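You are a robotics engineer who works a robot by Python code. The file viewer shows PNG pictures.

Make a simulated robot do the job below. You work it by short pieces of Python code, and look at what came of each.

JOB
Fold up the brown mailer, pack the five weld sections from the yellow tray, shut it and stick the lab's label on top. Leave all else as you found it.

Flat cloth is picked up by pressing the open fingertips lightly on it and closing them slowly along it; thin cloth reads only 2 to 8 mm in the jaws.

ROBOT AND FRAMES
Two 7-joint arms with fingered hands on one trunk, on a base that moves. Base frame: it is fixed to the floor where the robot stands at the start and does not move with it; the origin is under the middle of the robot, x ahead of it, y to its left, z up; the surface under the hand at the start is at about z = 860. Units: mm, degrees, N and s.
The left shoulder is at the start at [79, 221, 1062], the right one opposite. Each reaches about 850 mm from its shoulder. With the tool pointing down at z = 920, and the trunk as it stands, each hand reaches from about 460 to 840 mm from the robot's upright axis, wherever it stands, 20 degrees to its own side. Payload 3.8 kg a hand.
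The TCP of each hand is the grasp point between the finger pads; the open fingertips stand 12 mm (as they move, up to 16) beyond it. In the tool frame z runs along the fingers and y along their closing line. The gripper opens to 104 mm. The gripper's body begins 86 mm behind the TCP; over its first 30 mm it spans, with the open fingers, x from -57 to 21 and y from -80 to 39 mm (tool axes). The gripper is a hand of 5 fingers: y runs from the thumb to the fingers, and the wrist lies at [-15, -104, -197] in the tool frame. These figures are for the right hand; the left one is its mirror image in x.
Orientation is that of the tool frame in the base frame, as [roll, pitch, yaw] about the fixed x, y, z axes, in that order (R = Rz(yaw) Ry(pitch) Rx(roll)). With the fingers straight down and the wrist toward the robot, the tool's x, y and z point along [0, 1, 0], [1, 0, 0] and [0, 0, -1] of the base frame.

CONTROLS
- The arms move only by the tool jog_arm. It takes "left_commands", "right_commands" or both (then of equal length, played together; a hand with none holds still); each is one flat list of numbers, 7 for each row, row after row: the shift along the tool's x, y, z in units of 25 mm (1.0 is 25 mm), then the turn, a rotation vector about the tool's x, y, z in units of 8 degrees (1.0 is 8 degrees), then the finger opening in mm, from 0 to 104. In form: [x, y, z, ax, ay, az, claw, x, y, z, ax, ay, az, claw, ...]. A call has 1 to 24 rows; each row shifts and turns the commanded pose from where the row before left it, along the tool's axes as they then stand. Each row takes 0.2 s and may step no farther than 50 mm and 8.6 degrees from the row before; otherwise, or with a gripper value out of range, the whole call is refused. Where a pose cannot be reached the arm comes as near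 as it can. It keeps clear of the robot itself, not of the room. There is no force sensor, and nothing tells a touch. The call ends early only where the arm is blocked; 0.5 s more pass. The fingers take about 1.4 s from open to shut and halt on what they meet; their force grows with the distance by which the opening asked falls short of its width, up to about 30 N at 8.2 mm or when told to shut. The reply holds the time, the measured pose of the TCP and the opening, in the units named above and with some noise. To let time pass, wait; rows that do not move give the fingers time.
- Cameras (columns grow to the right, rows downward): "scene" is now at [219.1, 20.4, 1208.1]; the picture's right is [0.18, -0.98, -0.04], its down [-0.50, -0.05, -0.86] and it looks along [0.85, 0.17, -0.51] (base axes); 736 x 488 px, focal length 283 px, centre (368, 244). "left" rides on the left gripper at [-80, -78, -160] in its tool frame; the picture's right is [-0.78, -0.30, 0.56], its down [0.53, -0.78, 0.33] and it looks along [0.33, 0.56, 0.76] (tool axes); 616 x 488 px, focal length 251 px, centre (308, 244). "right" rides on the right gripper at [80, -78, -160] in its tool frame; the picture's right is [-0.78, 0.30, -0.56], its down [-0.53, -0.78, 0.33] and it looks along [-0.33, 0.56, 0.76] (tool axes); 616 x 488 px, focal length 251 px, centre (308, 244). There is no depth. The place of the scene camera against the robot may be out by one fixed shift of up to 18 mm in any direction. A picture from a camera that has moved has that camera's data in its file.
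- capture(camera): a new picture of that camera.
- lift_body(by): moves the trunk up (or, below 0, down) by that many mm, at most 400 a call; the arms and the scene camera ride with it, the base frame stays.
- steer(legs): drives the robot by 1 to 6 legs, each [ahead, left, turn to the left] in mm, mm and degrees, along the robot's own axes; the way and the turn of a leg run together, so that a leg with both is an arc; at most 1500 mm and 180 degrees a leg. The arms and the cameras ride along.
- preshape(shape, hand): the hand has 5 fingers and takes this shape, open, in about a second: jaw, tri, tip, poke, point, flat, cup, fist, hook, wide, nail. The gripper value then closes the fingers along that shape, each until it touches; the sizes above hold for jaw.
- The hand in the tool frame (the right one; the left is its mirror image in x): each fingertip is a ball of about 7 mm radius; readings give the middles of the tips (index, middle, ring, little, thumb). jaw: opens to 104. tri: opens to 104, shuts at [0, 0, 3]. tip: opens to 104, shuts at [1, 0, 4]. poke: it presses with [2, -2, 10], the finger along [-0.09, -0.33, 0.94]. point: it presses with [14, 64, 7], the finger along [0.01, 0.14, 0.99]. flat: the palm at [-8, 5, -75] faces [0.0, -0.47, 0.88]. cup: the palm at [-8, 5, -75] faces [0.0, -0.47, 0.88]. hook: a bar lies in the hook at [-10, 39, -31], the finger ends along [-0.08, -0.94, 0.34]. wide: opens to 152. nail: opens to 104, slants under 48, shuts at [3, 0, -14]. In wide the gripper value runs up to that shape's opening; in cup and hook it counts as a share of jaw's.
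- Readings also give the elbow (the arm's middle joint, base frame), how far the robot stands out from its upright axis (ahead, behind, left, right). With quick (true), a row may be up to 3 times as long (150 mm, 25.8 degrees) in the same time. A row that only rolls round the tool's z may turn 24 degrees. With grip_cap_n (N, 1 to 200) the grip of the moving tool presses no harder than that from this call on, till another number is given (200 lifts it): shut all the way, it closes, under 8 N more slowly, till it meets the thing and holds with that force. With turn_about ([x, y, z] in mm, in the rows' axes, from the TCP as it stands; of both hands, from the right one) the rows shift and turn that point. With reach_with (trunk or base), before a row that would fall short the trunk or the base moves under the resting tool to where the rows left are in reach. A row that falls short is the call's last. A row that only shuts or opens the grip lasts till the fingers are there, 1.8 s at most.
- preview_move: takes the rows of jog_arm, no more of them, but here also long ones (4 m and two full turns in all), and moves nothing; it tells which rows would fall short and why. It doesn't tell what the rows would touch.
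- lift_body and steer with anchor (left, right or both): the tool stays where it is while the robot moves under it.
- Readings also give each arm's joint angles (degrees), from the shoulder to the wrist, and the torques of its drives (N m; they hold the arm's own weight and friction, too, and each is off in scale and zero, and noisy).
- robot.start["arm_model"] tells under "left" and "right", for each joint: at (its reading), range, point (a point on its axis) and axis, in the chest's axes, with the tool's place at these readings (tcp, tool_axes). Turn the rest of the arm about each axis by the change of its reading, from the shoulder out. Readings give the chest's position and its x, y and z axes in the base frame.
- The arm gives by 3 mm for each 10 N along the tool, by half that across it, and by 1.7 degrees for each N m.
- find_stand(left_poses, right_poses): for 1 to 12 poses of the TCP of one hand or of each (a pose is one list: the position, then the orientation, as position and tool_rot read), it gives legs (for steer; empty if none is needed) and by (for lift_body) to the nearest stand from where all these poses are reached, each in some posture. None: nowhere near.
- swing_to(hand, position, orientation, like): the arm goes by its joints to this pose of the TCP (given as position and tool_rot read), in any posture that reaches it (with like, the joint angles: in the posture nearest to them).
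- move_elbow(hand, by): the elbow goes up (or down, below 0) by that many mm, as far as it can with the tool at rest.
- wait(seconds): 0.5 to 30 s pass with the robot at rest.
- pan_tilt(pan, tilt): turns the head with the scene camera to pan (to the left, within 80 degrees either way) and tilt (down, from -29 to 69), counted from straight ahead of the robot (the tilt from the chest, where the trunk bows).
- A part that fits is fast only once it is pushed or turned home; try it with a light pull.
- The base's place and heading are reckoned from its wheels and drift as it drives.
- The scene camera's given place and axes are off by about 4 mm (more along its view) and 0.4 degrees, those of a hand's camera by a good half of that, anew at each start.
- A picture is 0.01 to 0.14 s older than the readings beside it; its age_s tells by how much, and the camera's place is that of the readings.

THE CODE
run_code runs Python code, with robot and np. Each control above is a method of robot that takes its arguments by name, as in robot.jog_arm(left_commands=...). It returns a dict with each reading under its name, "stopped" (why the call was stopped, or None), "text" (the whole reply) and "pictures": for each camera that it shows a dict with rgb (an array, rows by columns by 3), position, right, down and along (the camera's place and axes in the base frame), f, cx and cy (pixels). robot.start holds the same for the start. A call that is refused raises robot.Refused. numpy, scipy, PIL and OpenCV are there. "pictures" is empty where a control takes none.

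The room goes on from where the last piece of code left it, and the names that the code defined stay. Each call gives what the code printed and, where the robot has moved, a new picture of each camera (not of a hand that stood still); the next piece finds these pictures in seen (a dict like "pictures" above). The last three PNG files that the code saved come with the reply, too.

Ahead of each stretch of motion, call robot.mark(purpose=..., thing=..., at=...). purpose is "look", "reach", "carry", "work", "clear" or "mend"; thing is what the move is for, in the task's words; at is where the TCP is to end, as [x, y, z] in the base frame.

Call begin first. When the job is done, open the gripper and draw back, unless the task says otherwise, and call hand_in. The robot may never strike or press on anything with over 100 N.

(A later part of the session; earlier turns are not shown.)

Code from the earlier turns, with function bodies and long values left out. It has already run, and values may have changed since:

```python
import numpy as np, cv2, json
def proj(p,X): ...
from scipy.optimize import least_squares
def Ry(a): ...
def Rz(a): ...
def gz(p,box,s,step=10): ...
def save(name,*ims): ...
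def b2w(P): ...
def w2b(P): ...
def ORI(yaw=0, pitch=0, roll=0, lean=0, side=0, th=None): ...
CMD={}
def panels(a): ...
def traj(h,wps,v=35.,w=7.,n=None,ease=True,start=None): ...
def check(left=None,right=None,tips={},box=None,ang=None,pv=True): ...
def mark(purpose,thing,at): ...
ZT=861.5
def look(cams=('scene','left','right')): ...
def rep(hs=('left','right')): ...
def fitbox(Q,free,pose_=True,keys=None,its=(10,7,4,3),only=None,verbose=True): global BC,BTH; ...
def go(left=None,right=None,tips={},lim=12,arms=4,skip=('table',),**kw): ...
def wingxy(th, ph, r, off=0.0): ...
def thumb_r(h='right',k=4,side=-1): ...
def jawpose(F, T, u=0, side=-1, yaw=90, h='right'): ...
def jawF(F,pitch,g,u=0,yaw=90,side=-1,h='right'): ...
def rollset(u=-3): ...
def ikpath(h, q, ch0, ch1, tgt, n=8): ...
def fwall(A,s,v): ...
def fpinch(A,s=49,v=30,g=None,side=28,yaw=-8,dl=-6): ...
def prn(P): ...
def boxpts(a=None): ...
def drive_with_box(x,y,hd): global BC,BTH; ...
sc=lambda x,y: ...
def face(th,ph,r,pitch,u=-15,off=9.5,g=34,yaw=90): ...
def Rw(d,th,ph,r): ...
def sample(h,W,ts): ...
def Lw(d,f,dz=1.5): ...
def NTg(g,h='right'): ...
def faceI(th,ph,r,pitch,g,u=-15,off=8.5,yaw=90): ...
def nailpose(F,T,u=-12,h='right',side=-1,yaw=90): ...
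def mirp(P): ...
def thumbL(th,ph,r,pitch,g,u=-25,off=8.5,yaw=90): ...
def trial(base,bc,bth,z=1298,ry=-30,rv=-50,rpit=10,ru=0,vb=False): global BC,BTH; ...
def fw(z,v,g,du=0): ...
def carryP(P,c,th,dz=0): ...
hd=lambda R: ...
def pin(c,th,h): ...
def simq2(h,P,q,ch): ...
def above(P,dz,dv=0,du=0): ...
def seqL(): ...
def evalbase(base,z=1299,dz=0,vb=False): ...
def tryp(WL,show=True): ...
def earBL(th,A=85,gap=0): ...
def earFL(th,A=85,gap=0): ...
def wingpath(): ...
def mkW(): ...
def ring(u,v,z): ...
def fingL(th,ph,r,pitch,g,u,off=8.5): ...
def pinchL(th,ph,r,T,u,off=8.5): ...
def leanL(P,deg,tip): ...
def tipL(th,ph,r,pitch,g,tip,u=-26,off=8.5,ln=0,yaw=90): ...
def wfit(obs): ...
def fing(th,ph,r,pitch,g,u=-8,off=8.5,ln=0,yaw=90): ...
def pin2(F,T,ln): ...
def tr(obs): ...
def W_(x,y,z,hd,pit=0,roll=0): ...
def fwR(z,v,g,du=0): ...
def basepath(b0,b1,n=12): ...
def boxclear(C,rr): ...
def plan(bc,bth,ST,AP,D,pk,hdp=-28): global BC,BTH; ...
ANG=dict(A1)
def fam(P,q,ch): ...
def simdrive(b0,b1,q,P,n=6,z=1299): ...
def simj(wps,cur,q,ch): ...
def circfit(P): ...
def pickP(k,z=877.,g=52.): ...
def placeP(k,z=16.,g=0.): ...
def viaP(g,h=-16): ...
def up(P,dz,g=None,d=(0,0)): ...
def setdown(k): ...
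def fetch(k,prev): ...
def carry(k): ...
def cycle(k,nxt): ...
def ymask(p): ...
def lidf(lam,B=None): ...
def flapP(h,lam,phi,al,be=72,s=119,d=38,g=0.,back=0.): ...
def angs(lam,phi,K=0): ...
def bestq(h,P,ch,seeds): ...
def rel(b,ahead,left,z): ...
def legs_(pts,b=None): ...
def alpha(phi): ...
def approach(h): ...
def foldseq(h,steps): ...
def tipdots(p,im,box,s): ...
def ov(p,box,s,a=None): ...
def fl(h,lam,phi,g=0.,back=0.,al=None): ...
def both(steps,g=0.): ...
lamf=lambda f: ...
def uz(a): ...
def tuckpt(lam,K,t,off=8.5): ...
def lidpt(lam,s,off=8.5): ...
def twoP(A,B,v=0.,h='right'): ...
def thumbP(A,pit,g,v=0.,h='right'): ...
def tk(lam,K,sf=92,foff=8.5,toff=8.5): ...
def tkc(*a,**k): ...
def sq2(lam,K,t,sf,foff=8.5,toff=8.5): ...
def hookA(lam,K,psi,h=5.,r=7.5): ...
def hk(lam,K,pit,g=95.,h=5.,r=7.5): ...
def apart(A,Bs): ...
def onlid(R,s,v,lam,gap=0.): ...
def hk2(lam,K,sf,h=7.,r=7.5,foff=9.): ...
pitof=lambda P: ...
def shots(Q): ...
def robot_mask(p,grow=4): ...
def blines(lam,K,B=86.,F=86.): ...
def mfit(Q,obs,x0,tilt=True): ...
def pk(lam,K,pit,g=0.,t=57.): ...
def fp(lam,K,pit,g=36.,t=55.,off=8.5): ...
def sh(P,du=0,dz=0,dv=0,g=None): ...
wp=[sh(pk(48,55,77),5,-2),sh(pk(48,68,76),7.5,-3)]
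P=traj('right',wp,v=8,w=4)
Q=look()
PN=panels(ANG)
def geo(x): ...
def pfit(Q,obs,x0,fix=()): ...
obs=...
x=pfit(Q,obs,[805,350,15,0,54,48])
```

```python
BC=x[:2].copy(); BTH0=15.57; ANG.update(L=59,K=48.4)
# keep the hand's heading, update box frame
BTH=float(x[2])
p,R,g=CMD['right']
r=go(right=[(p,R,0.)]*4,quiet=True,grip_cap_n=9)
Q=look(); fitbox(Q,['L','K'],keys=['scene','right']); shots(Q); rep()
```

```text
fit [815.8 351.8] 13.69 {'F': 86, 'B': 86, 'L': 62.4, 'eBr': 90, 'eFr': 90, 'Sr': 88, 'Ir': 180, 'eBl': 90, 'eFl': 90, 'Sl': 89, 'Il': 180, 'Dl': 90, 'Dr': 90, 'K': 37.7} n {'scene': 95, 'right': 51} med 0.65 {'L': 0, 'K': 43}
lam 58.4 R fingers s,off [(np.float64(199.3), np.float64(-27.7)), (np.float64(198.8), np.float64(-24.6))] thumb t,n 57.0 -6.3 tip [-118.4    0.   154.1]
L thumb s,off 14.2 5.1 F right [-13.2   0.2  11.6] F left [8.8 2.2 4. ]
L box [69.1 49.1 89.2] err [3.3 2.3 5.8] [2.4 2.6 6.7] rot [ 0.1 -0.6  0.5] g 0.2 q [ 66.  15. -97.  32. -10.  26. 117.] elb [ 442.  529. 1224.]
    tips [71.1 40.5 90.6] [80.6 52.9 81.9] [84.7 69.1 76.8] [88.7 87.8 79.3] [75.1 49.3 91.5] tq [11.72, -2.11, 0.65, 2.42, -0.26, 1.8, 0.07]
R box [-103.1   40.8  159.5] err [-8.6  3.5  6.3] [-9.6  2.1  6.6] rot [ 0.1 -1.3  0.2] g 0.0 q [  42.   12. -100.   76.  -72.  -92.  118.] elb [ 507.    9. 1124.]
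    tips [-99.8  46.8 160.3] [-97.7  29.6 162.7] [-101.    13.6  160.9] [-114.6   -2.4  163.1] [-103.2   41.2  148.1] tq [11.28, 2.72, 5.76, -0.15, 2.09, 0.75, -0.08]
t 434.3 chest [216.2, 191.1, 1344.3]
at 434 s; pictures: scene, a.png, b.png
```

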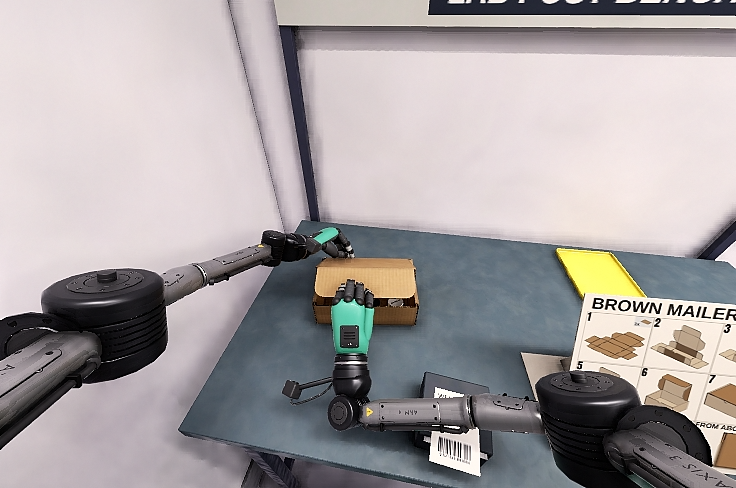

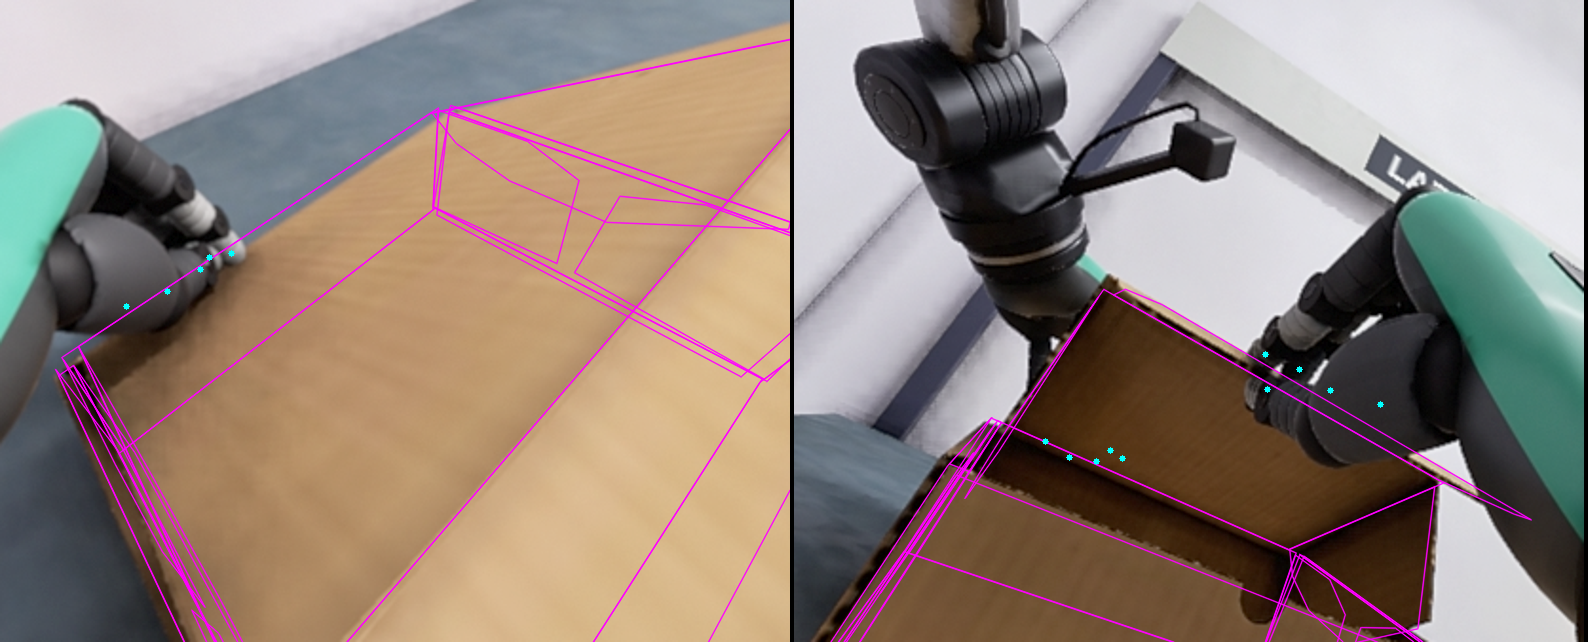

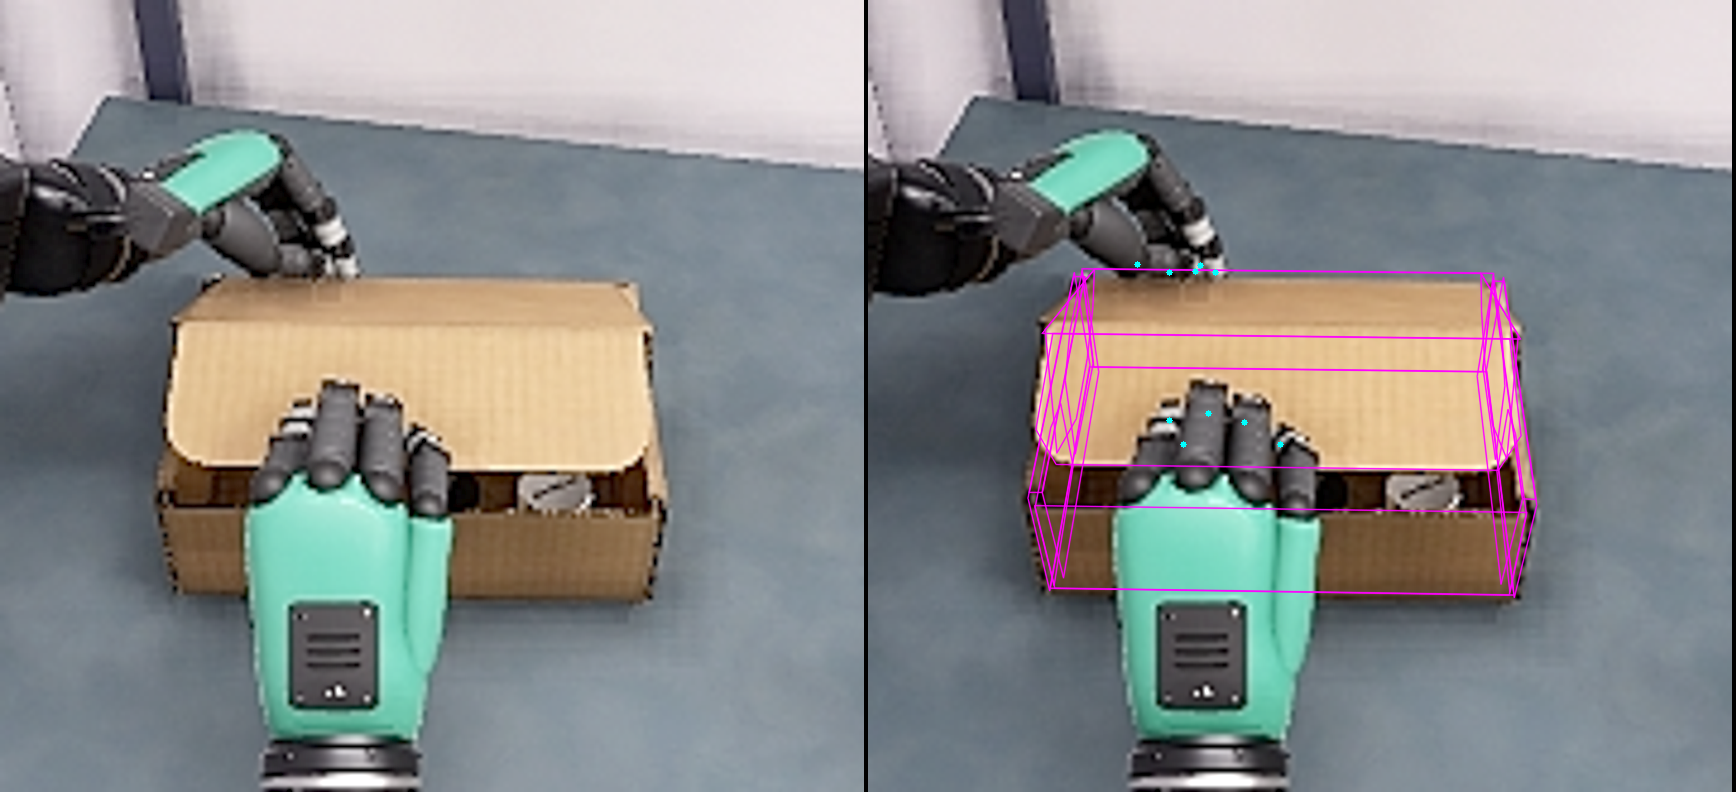

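```python
BC=x[:2].copy(); BTH=float(x[2]); ANG.update(L=58.5,K=51)
P0=CMD['right']
wp=[sh(P0,6,-6.5),sh(P0,13.5,-12)]
P=traj('right',wp,v=5,w=4)
check(right=P,pv=False)
mark('work','fold the tuck flap',wp[-1][0])
go(right=P,quiet=True,grip_cap_n=7)
ANG.update(L=55.5,K=72)
Q=look(); shots(Q); rep()
save('c.png',gz(Q['scene'],(305,245,425,335),8,5),gz(Q['right'],(100,220,420,488),2.68,20))
```

```text
right 5 rows; ikerr 0.0 margin [108.  32.  47.  67.  94.  25.  50.] q end [  42.    9. -100.   69.  -70.  -89.  122.] elbow [ 502.   20. 1124.]
    {'table': (45, 'wrist', 4), 'printer': (33, 'fore', 3), 'label': (39, 'fore', 3), 'card': (129, 'upper', 0), 'wall': (307, 'cam', 4)}
    arms apart (70, 'cam', 'f0', 0)
lam 51.5 R fingers s,off [(np.float64(172.6), np.float64(-47.0)), (np.float64(173.8), np.float64(-42.9))] thumb t,n 64.1 -13.5 tip [-96.8   0.  137. ]
L thumb s,off 8.4 10.4 F right [-17.1   0.1  14.2] F left [13.6  0.7  3.9]
L box [77.1 48.5 89.7] err [4.2 3.8 7.3] [2.6 2.1 6.3] rot [ 0.  -0.8  0.6] g 0.2 q [ 66.  15. -97.  31. -10.  26. 117.] elb [ 442.  530. 1224.]
    tips [79.8 38.9 91.2] [90.4 51.3 82.1] [93.1 68.4 78.1] [96.4 87.4 79.8] [84.  48.8 92.2] tq [9.35, -1.72, 0.1, 2.59, -0.5, 2.42, -0.02]
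R box [-83.1  37.5 149.3] err [-8.9  1.6  8.7] [-11.1   1.8   7.8] rot [-0.  -1.9  0.3] g 0.0 q [  42.   10. -100.   70.  -72.  -91.  121.] elb [ 505.   19. 1122.]
    tips [-80.5  42.4 149.5] [-78.9  26.  153.5] [-80.8  10.4 150.8] [-94.6  -4.3 154.4] [-83.   35.7 128.4] tq [11.63, 2.95, 6.0, -1.39, 2.89, 1.23, 0.08]
t 435.7 chest [216.1, 191.1, 1344.3]
at 436 s; pictures: scene, right, a.png, b.png, c.png
```

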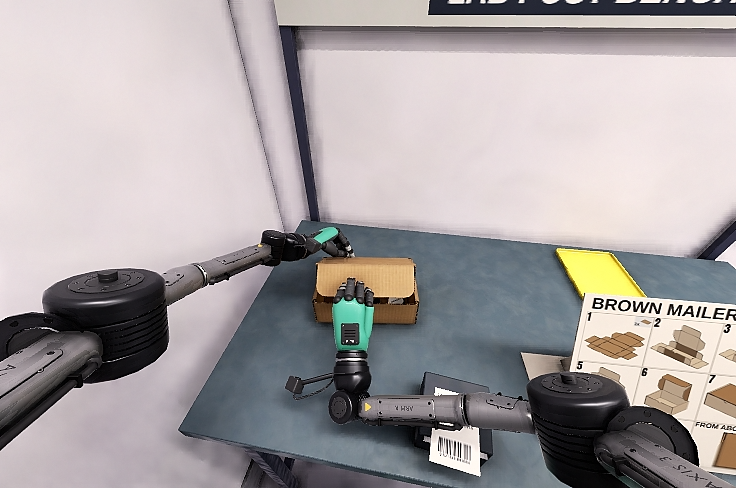

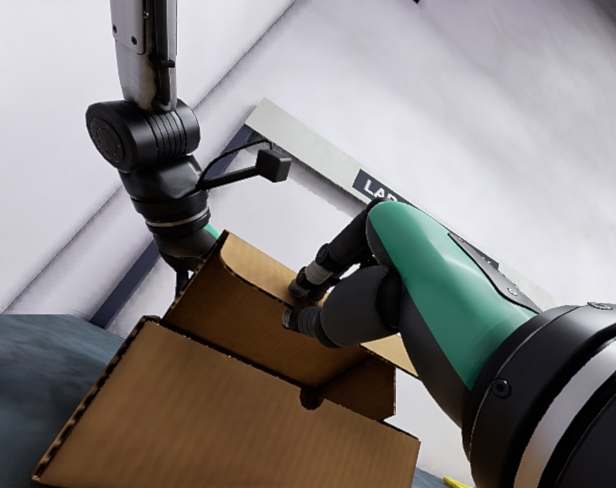

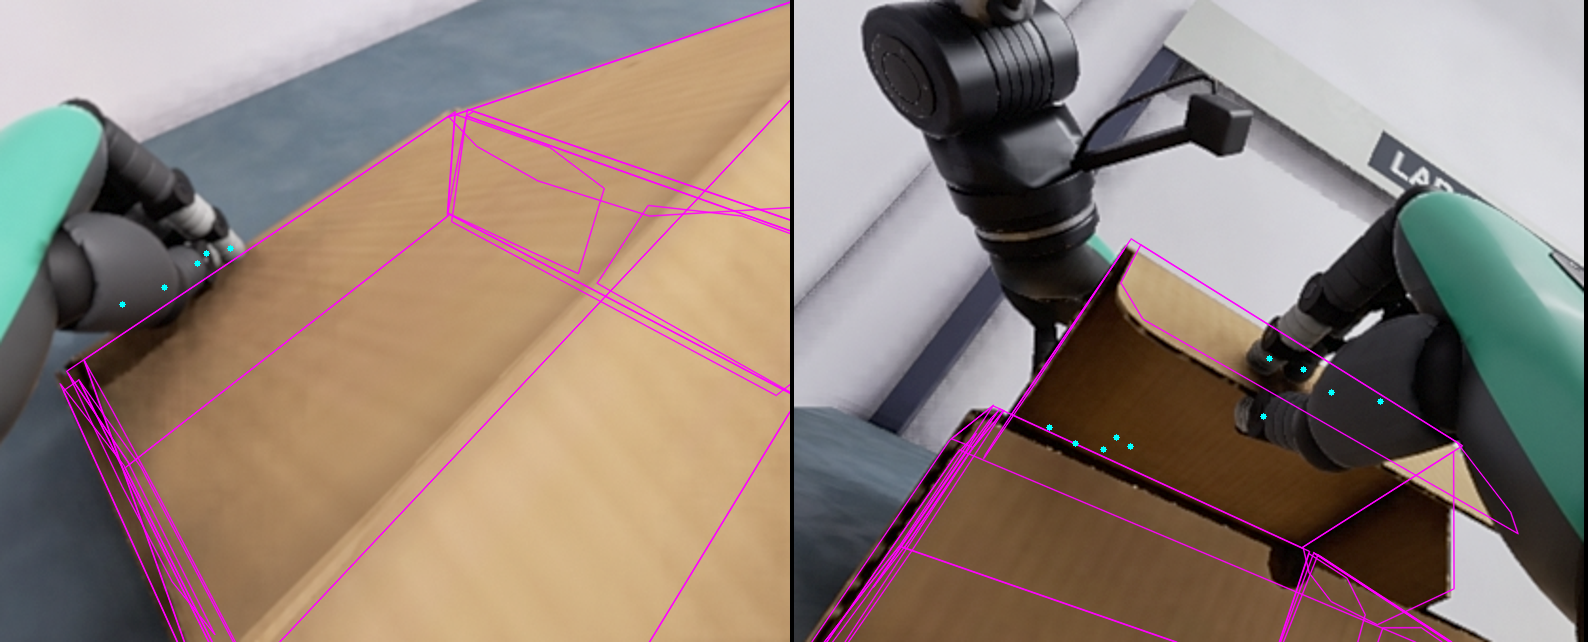

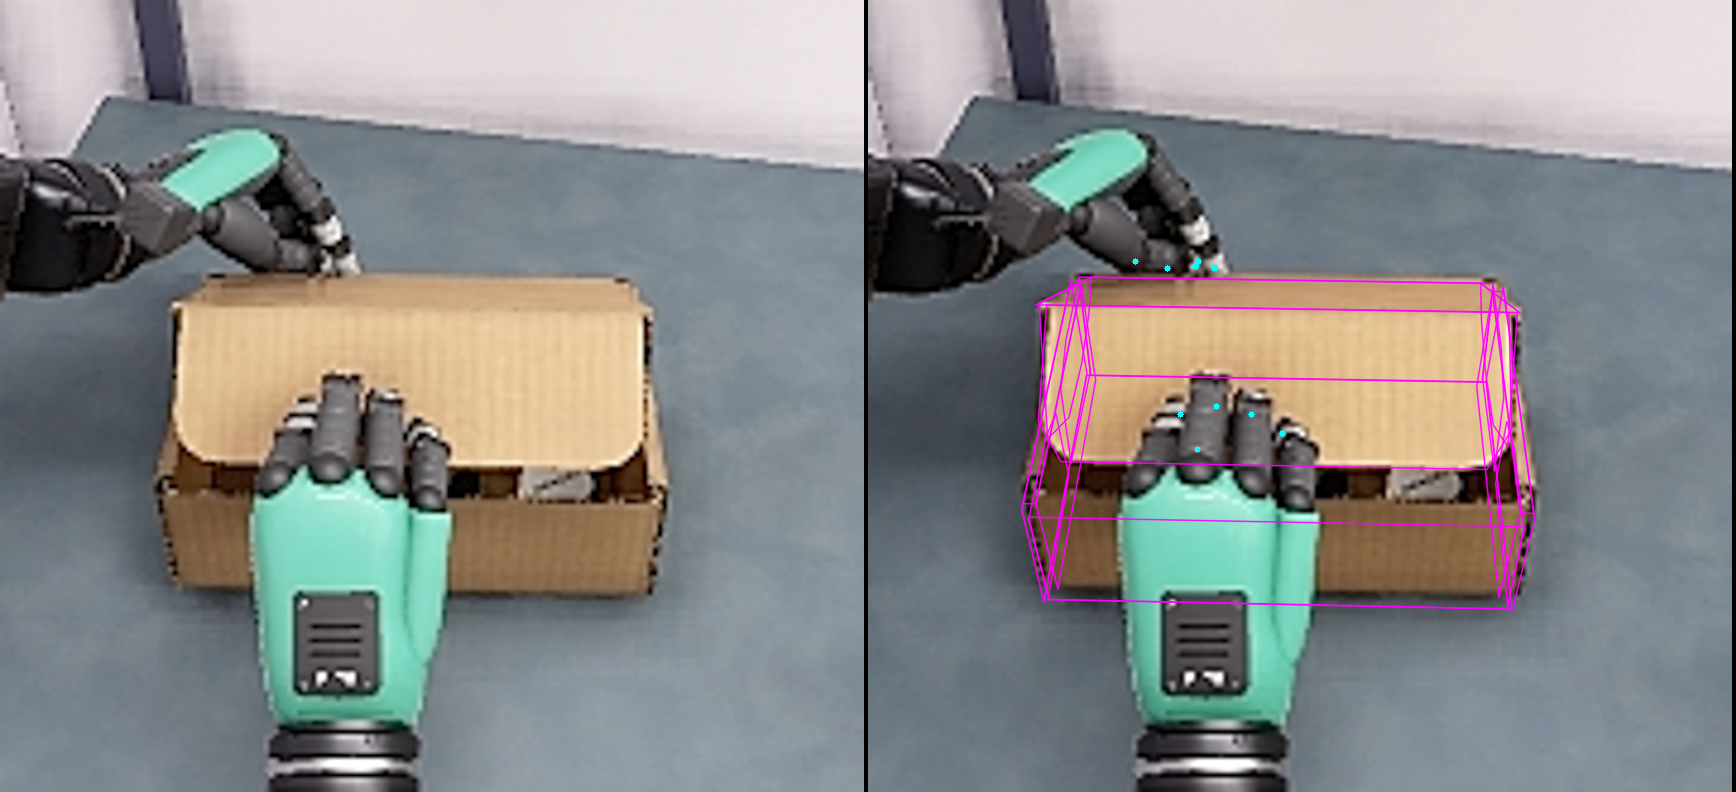

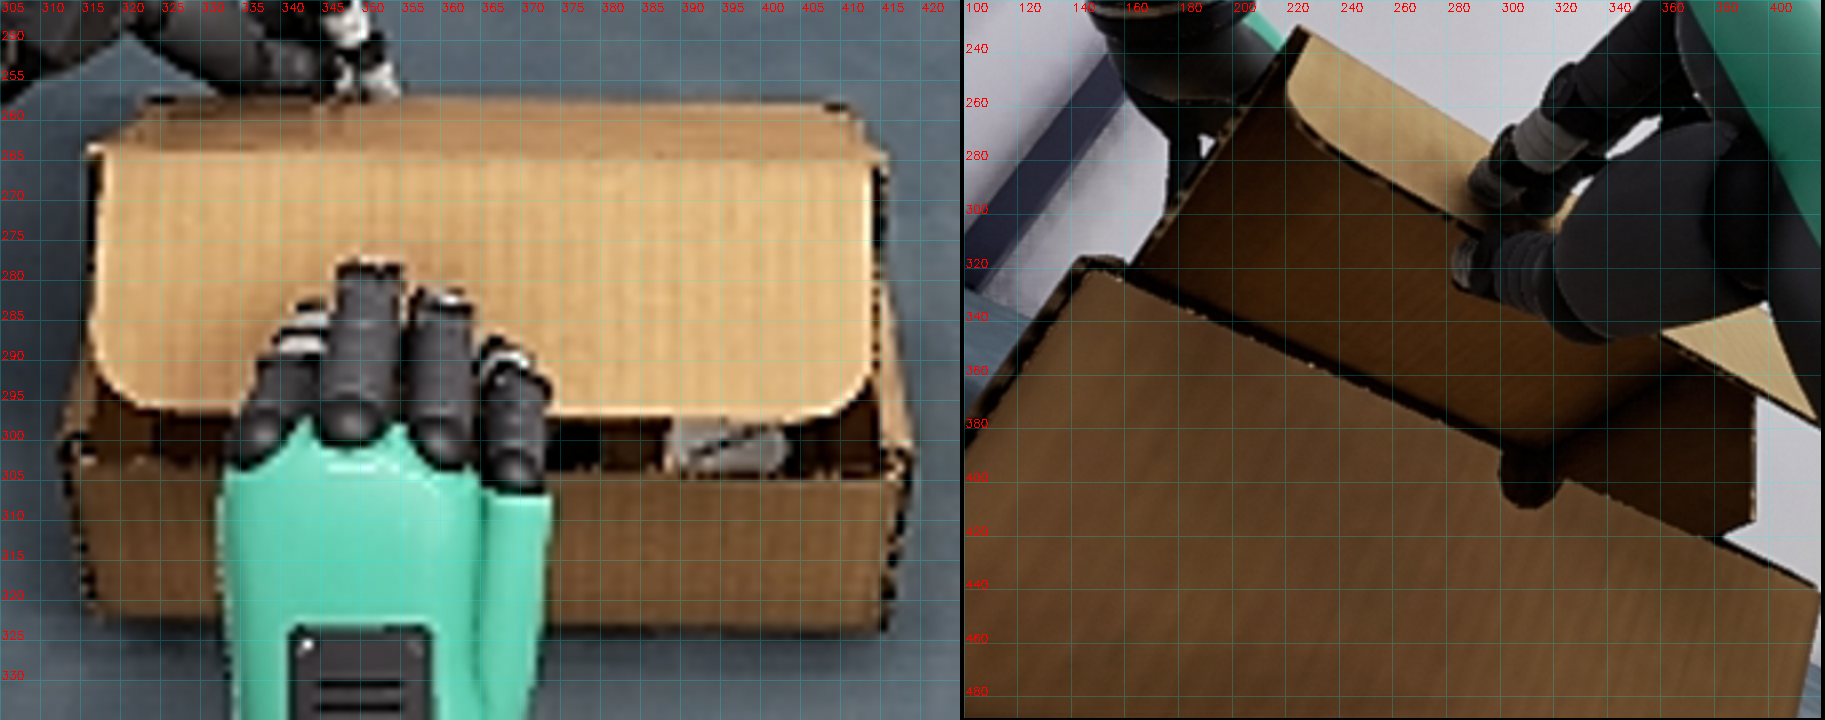

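```python
obs=[('scene','L',2,(315.6,263.6)),('scene','L',1,(416,264.6)),('scene','K',(2,3),[(327,296.3),(400,297.4)]),('scene','F',(0,3),[(322,303.5),(390,304.2)]),('scene','F',(1,2),[(322,322),(410,323.6)]),('scene','L',(0,3),[(360,257.5),(405,258)]),
('right','F',3,(144,319)),('right','F',0,(419,440)),('right','F',(0,3,.5),(312,393)),('right','L',2,(226,230.5)),('right','K',(2,3),[(250,285),(280,302),(400,368)]),('right','F',2,(34,479)),('right','F',(3,2),[(105,378)])]
x=pfit(Q,obs,[808,351,14,2,52,72])
save('a.png',gz(Q['left'],(380,170,500,260),7),gz(Q['left'],(210,310,330,400),7))
G=geo(x); 
for nm,i in (('L',3),('L',0)): print(proj(Q['left'],G[nm][[i]]))
print(w2b(G['F']),w2b(G['L']),w2b(G['K']))
```

```text
x [807.9 353.1  13.5   3.2  55.8  71.6] res [-1.5 -0.  -1.9  0.5 -0.1 -0.1  0.5  1.1  1.2  1.1 -0.5 -0.4  1.8  0.3 -0.2  0.9 -1.4 -0.3 -1.9 -2.2 -0.2 -0.3  0.7  1.  -0.2  0.3]
[[239.9 337. ]]
[[429.4 211.1]]
[[ -79.6 -118.8   88.3]
 [ -78.5 -118.8   10.3]
 [ -79.4  121.2   10.3]
 [ -80.5  121.2   88.3]] [[  90.  -110.6   78.9]
 [ -32.8 -111.1  172.6]
 [ -33.7  113.9  172.6]
 [  89.1  114.4   78.9]] [[ -32.8 -106.1  172.6]
 [ -77.5 -106.3  142.2]
 [ -92.4  -94.8  132.1]
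 [ -93.1   97.2  132.1]
 [ -78.3  108.7  142.2]
 [ -33.7  108.9  172.6]]
at 436 s; pictures: a.png
```

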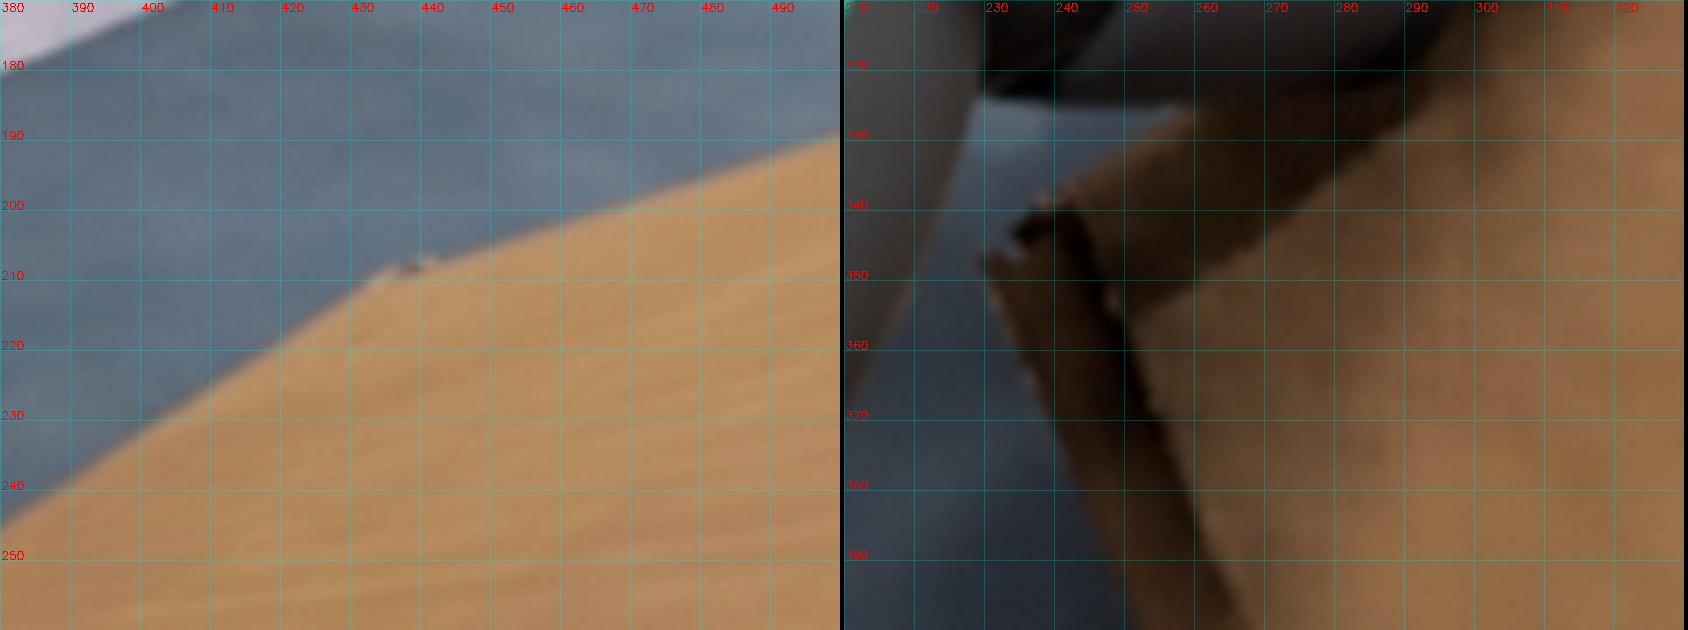

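```python
BC=x[:2].copy(); BTH=float(x[2]); ANG.update(L=59.8,K=71.6)
def fq(F,pit,g,D=(-5,5.5),v=35.,th=None):
    R=ORI(0,pit,0,th=th); Rb=Rz(-BTH)@R
    p=np.array([F[0],0,F[1]])-Rb@np.array([0,8+g/2,3.])-np.array([D[0],0,D[1]]); p[1]=v
    return (b2w(p),R,float(g))
print(w2b(CMD['right'][0]))
P=[]
for i in range(1,8):
    a=min(i,6)/6; b=min(1,i/4)
    F=np.array([-80.6,150])*(1-a)+np.array([-80.5,133])*a
    if i==7: F=F+[1,-1]
    P.append(fq(F,76-13*a-(1 if i==7 else 0),6*min(i,6),D=np.array([-10,8])*(1-b)+np.array([-5,5.5])*b,th=15.57*(1-a)+BTH*a))
for p in P: print(w2b(p[0]),p[2])
check(right=P,pv=True)
```

```text
[-73.1  34.6 141.1]
[-77.8  35.  130.1] 6.0
[-80.3  35.  125.2] 12.0
[-83.1  35.  120.5] 18.0
[-86.   35.  115.9] 24.0
[-87.9  35.  110.7] 30.0
[-90.   35.  105.7] 36.0
[-89.4  35.  105. ] 36.0
right 7 rows; ikerr 0.0 margin [106.  32.  48.  67.  95.  27.  50.] q end [ 40.  12. -96.  76. -60. -84. 115.] elbow [ 496.    6. 1117.]
    {'table': (42, 'wrist', 0), 'printer': (30, 'fore', 0), 'label': (36, 'fore', 0), 'card': (132, 'upper', 3), 'wall': (305, 'cam', 5)}
    arms apart (78, 'cam', 'f0', 0)
    preview: every row is in reach | right fingertips at the last pose, as now bent (base frame): [[715.0, 373.0, 967.0], [720.0, 357.0, 971.0], [720.0, 341.0, 970.0], [712.0, 324.0, 976.0], [708.0, 365.0, 948.0]]
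at 436 s; pictures: scene
```

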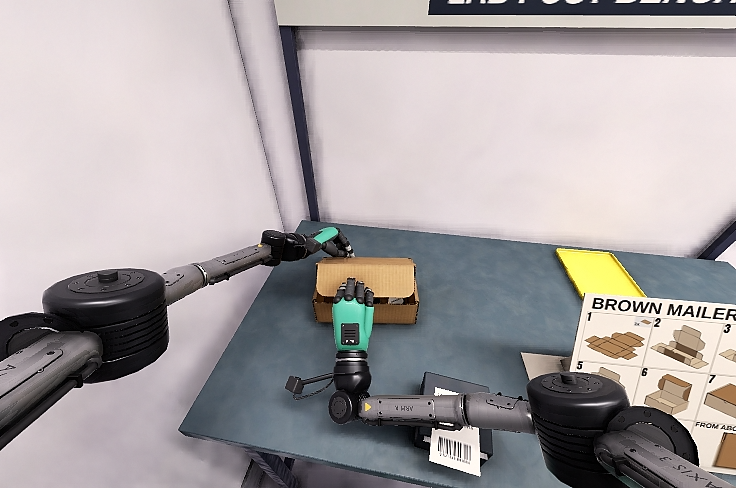

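```python
mark('work','fold the tuck flap',P[-1][0])
go(right=P,quiet=True)
ANG.update(L=60,K=84)
Q=look(); shots(Q); rep()
save('c.png',gz(Q['scene'],(305,245,425,335),8,5),gz(Q['right'],(60,180,420,488),2.33,20))
```

```text
lam 56 R fingers s,off [(np.float64(161.1), np.float64(-50.0)), (np.float64(163.1), np.float64(-42.2))] thumb t,n 100.1 -8.6 tip [-90.6   0.  111.5]
L thumb s,off 9.1 6.7 F right [-2.5  0.5  3.2] F left [3.6 1.  6.7]
L box [76.6 44.5 89.6] err [2.8 1.6 6.7] [ 3.2 -0.   6.7] rot [ 0.  -0.4  0.4] g 0.2 q [ 66.  16. -97.  32. -10.  26. 117.] elb [ 445.  534. 1223.]
    tips [77.7 35.9 90.6] [87.6 49.4 81.5] [91.  64.6 77.6] [96.2 83.2 79.6] [81.3 45.  89.9] tq [11.55, -0.58, 0.84, 0.31, -0.45, 0.68, -0.08]
R box [-91.8  35.4 108. ] err [-2.   1.4  3.4] [-3.  -0.5  2.6] rot [ 0.2 -0.5 -0.2] g 40.2 q [ 39.  12. -96.  77. -62. -85. 114.] elb [ 494.    5. 1116.]
    tips [-77.1  40.7 127.5] [-74.4  24.4 135.1] [-80.    8.6 130.4] [-89.4  -7.3 137.9] [-101.3   35.2   83. ] tq [11.8, -0.49, 5.08, 2.34, -0.42, -0.37, 0.06]
t 437.6 chest [218.6, 190.4, 1344.1]
at 438 s; pictures: scene, right, a.png, b.png, c.png
```

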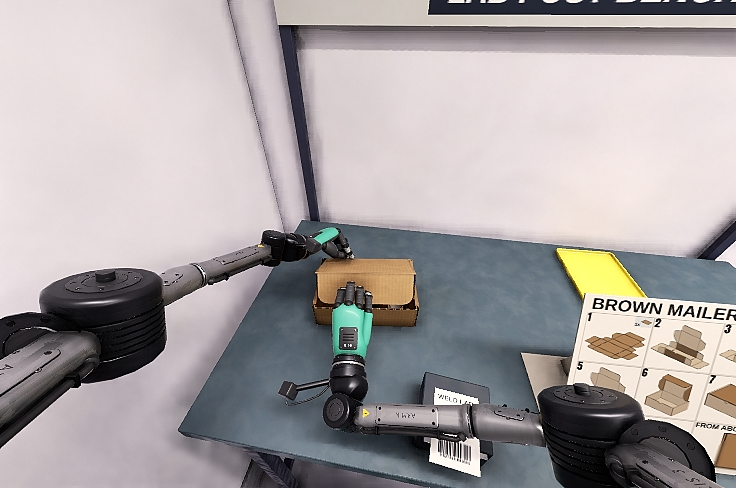

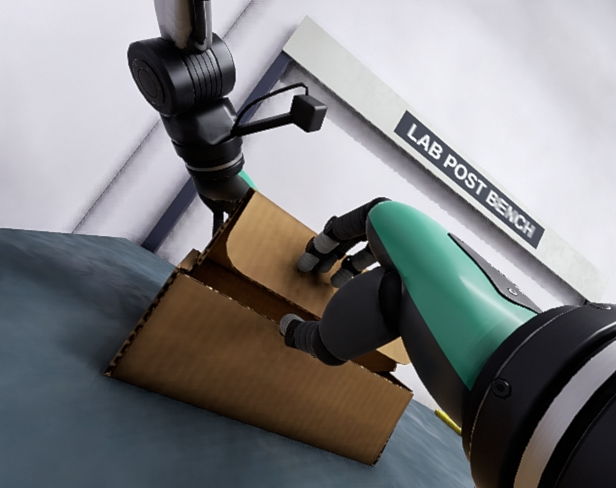

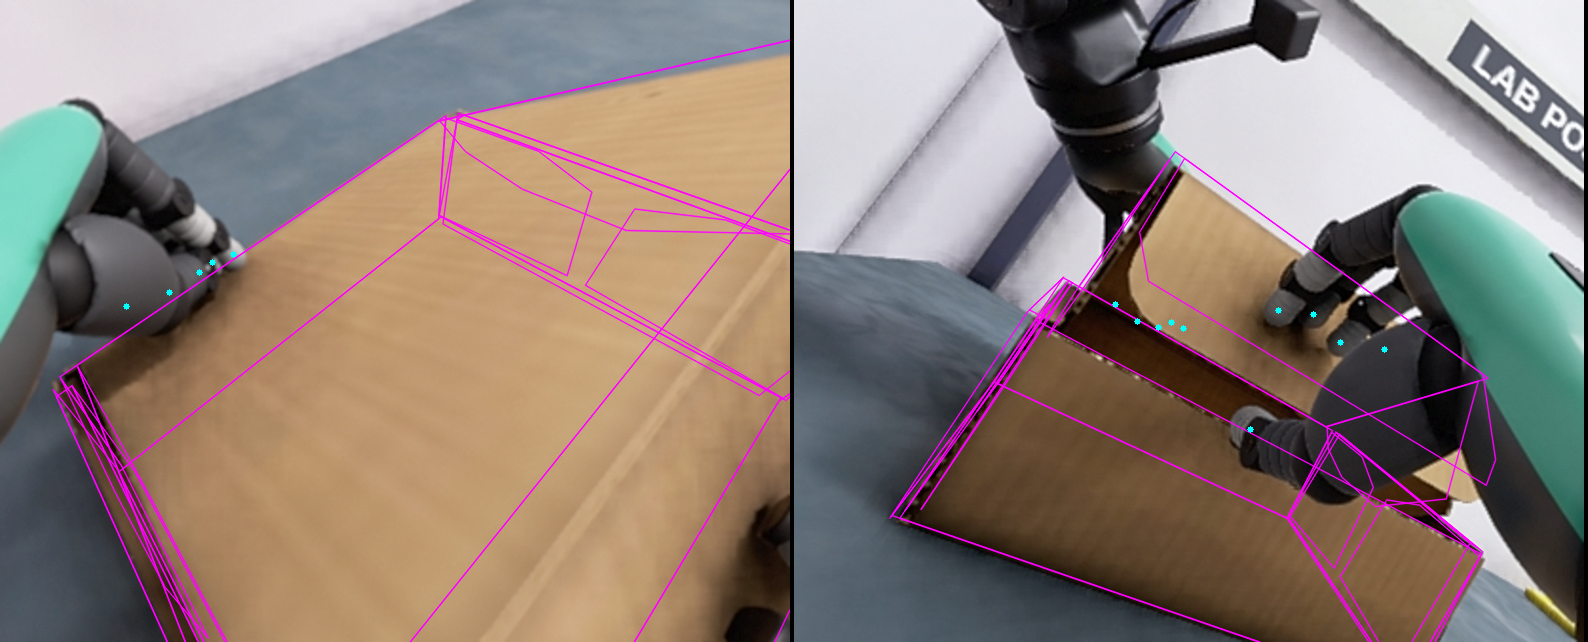

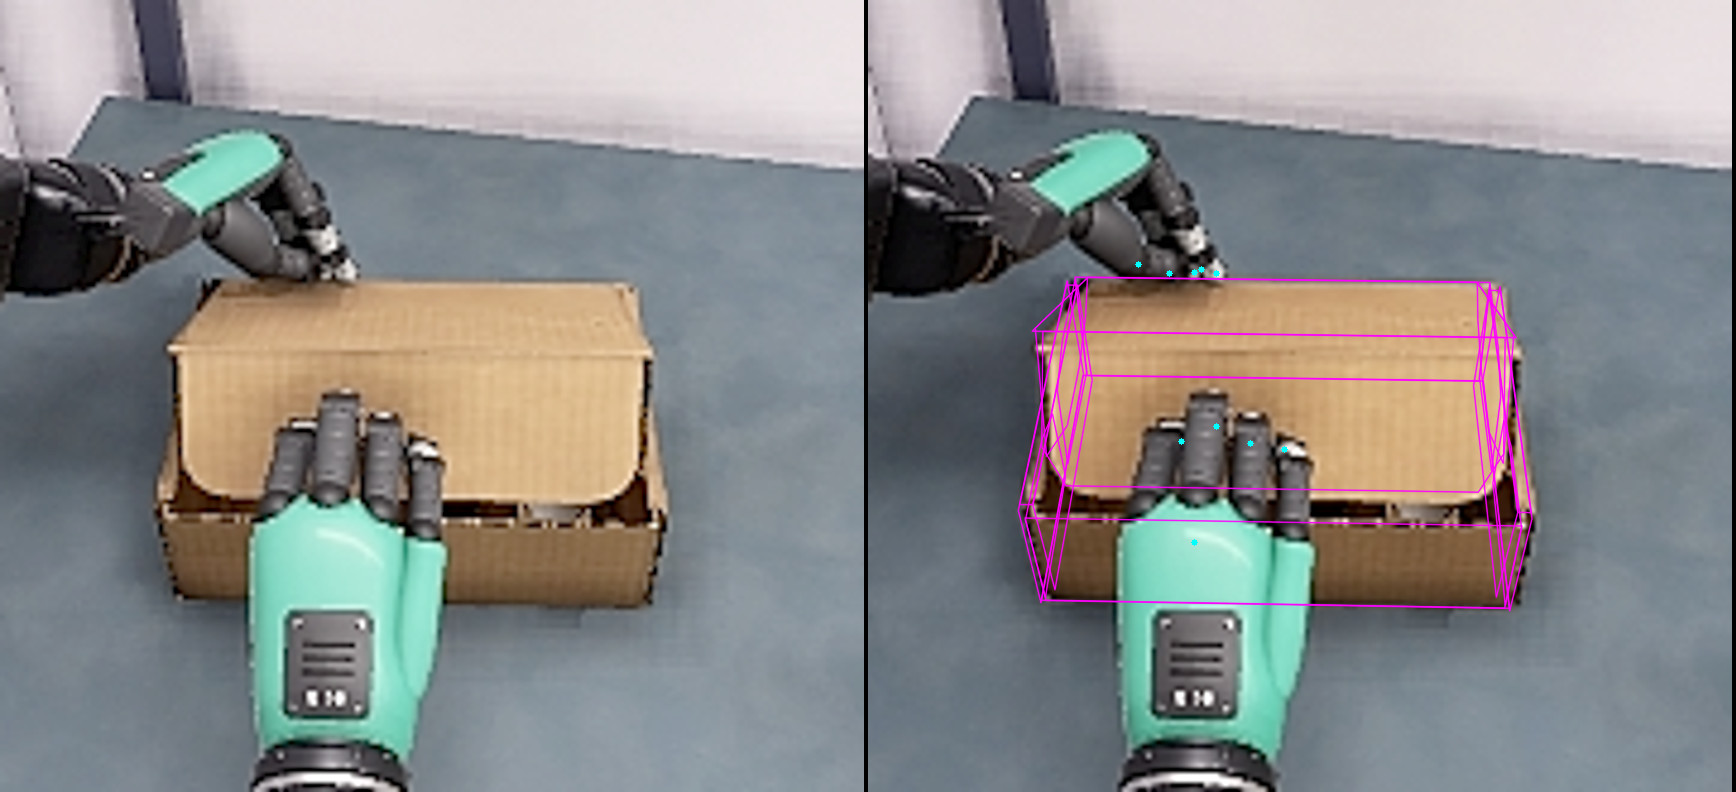

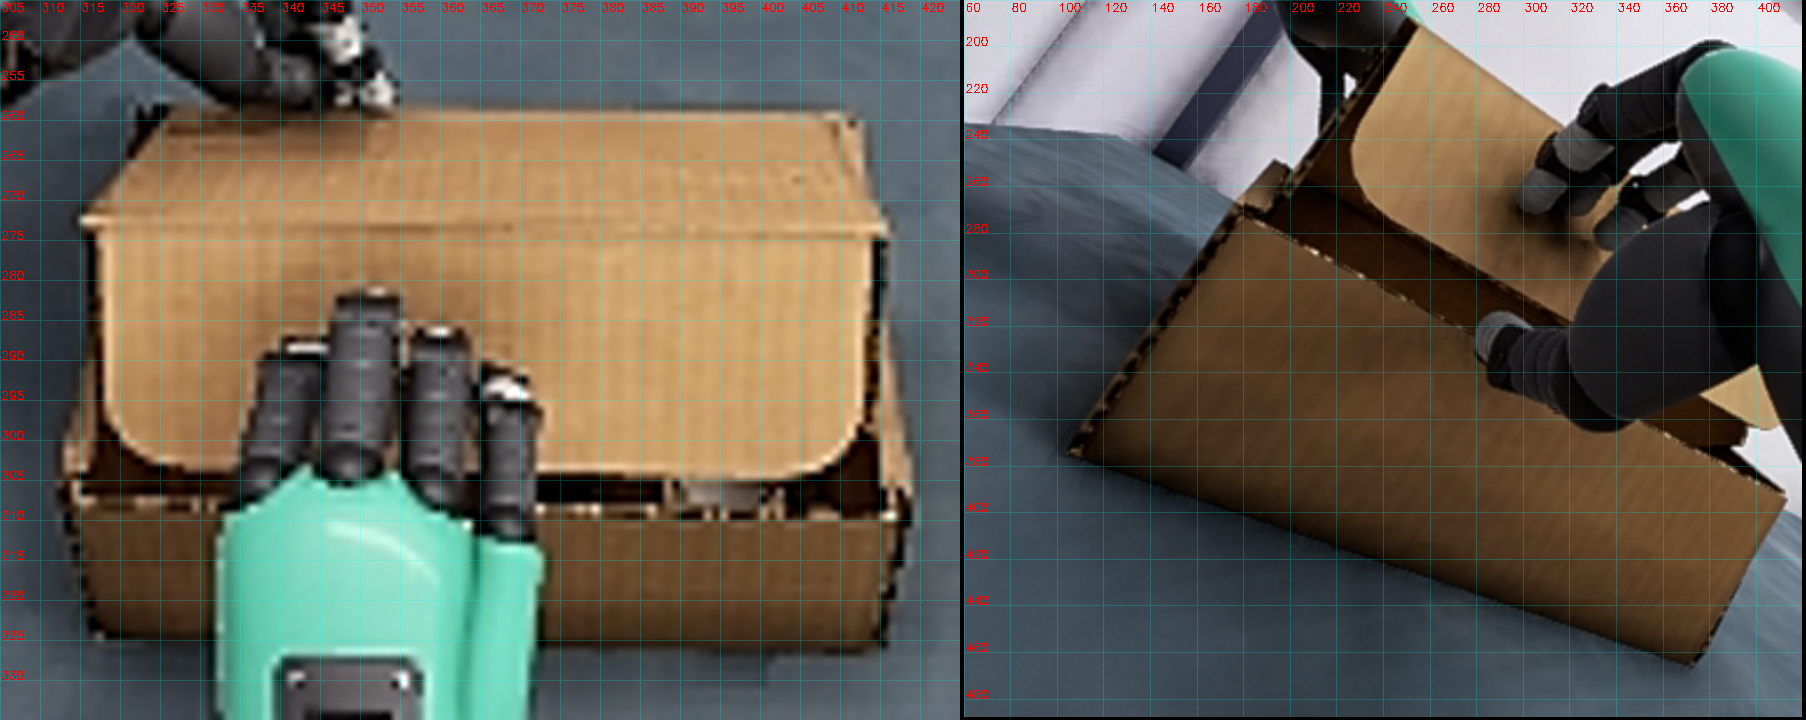

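```python
obs=[('scene','L',2,(315.2,272.5)),('scene','L',1,(416,273.8)),('scene','K',(2,3),[(329,303.8),(400,305)]),('scene','F',(0,3),[(322,307.6),(390,309)]),('scene','F',(1,2),[(322,324.8),(410,326.6)]),('scene','L',(0,3),[(360,258.7),(405,259.3)]),
('right','F',3,(182,274)),('right','F',0,(413,393.5)),('right','L',2,(251,188.5)),('right','K',(2,3),[(255,281),(300,307),(390,357.5)]),('right','F',2,(109,375)),('right','F',1,(374,465)),('right','F',(0,3),[(240,304)])]
x=pfit(Q,obs,[808,351,14,0,60,88]); x=pfit(Q,obs,[808,351,14,0,60,88],fix=(3,))
BC=x[:2].copy(); BTH=float(x[2]); ANG.update(L=x[4]+4,K=x[5])
print(panels(ANG)['K'].round(1)); rep(); shots(Q)
```

```text
x [808.3 349.9  13.6  -0.   59.3  88.3] res [ 0.6  0.6  0.3  0.6  0.2 -0.   0.8  0.2  0.6  0.  -0.8 -0.9 -0.3 -2.5  0.6 -0.7 -1.1 -0.4 -0.3 -0.6  0.   1.2 -0.2 -1.6 -0.5 -1.8]
x [807.9 349.6  13.6  -0.   59.1  89.5] res [ 0.6  0.5  0.5  0.6 -0.2 -0.3  1.   0.5  0.8  0.3 -0.6 -0.7 -0.2 -2.4  1.  -0.4 -0.7 -0.6 -0.1 -0.3  0.2  1.2  0.1 -1.3 -0.  -1.7 -0. ]
[[ -47.7 -107.5  158.6]
 [ -75.8 -107.5  112.5]
 [ -85.1  -96.    97.1]
 [ -85.1   96.    97.1]
 [ -75.8  107.5  112.5]
 [ -47.7  107.5  158.6]]
L box [77.3 47.8 89.6] err [2.8 1.6 6.7] [ 3.2 -0.   6.7] rot [ 0.  -0.4  0.4] g 0.2 q [ 66.  16. -97.  32. -10.  26. 117.] elb [ 445.  534. 1223.]
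    tips [78.5 39.2 90.6] [88.3 52.7 81.5] [91.8 67.9 77.6] [97.  86.5 79.6] [82.1 48.3 89.9] tq [11.55, -0.58, 0.84, 0.31, -0.45, 0.68, -0.08]
R box [-91.1  38.8 108. ] err [-2.   1.4  3.4] [-3.  -0.5  2.6] rot [ 0.2 -0.5 -0.2] g 40.2 q [ 39.  12. -96.  77. -62. -85. 114.] elb [ 494.    5. 1116.]
    tips [-76.3  44.1 127.5] [-73.6  27.7 135.1] [-79.3  12.  130.4] [-88.6  -3.9 137.9] [-100.6   38.5   83. ] tq [11.8, -0.49, 5.08, 2.34, -0.42, -0.37, 0.06]
t 437.6 chest [218.6, 190.4, 1344.1]
lam 59.1 R fingers s,off [(np.float64(162.9), np.float64(-40.8)), (np.float64(164.5), np.float64(-32.9))] thumb t,n 91.4 5.7 tip [-86.4   0.   97.9]
L thumb s,off 8.1 7.5 F right [-2.5  0.5  3.2] F left [3.6 1.  6.7]
at 438 s; pictures: a.png, b.png
```

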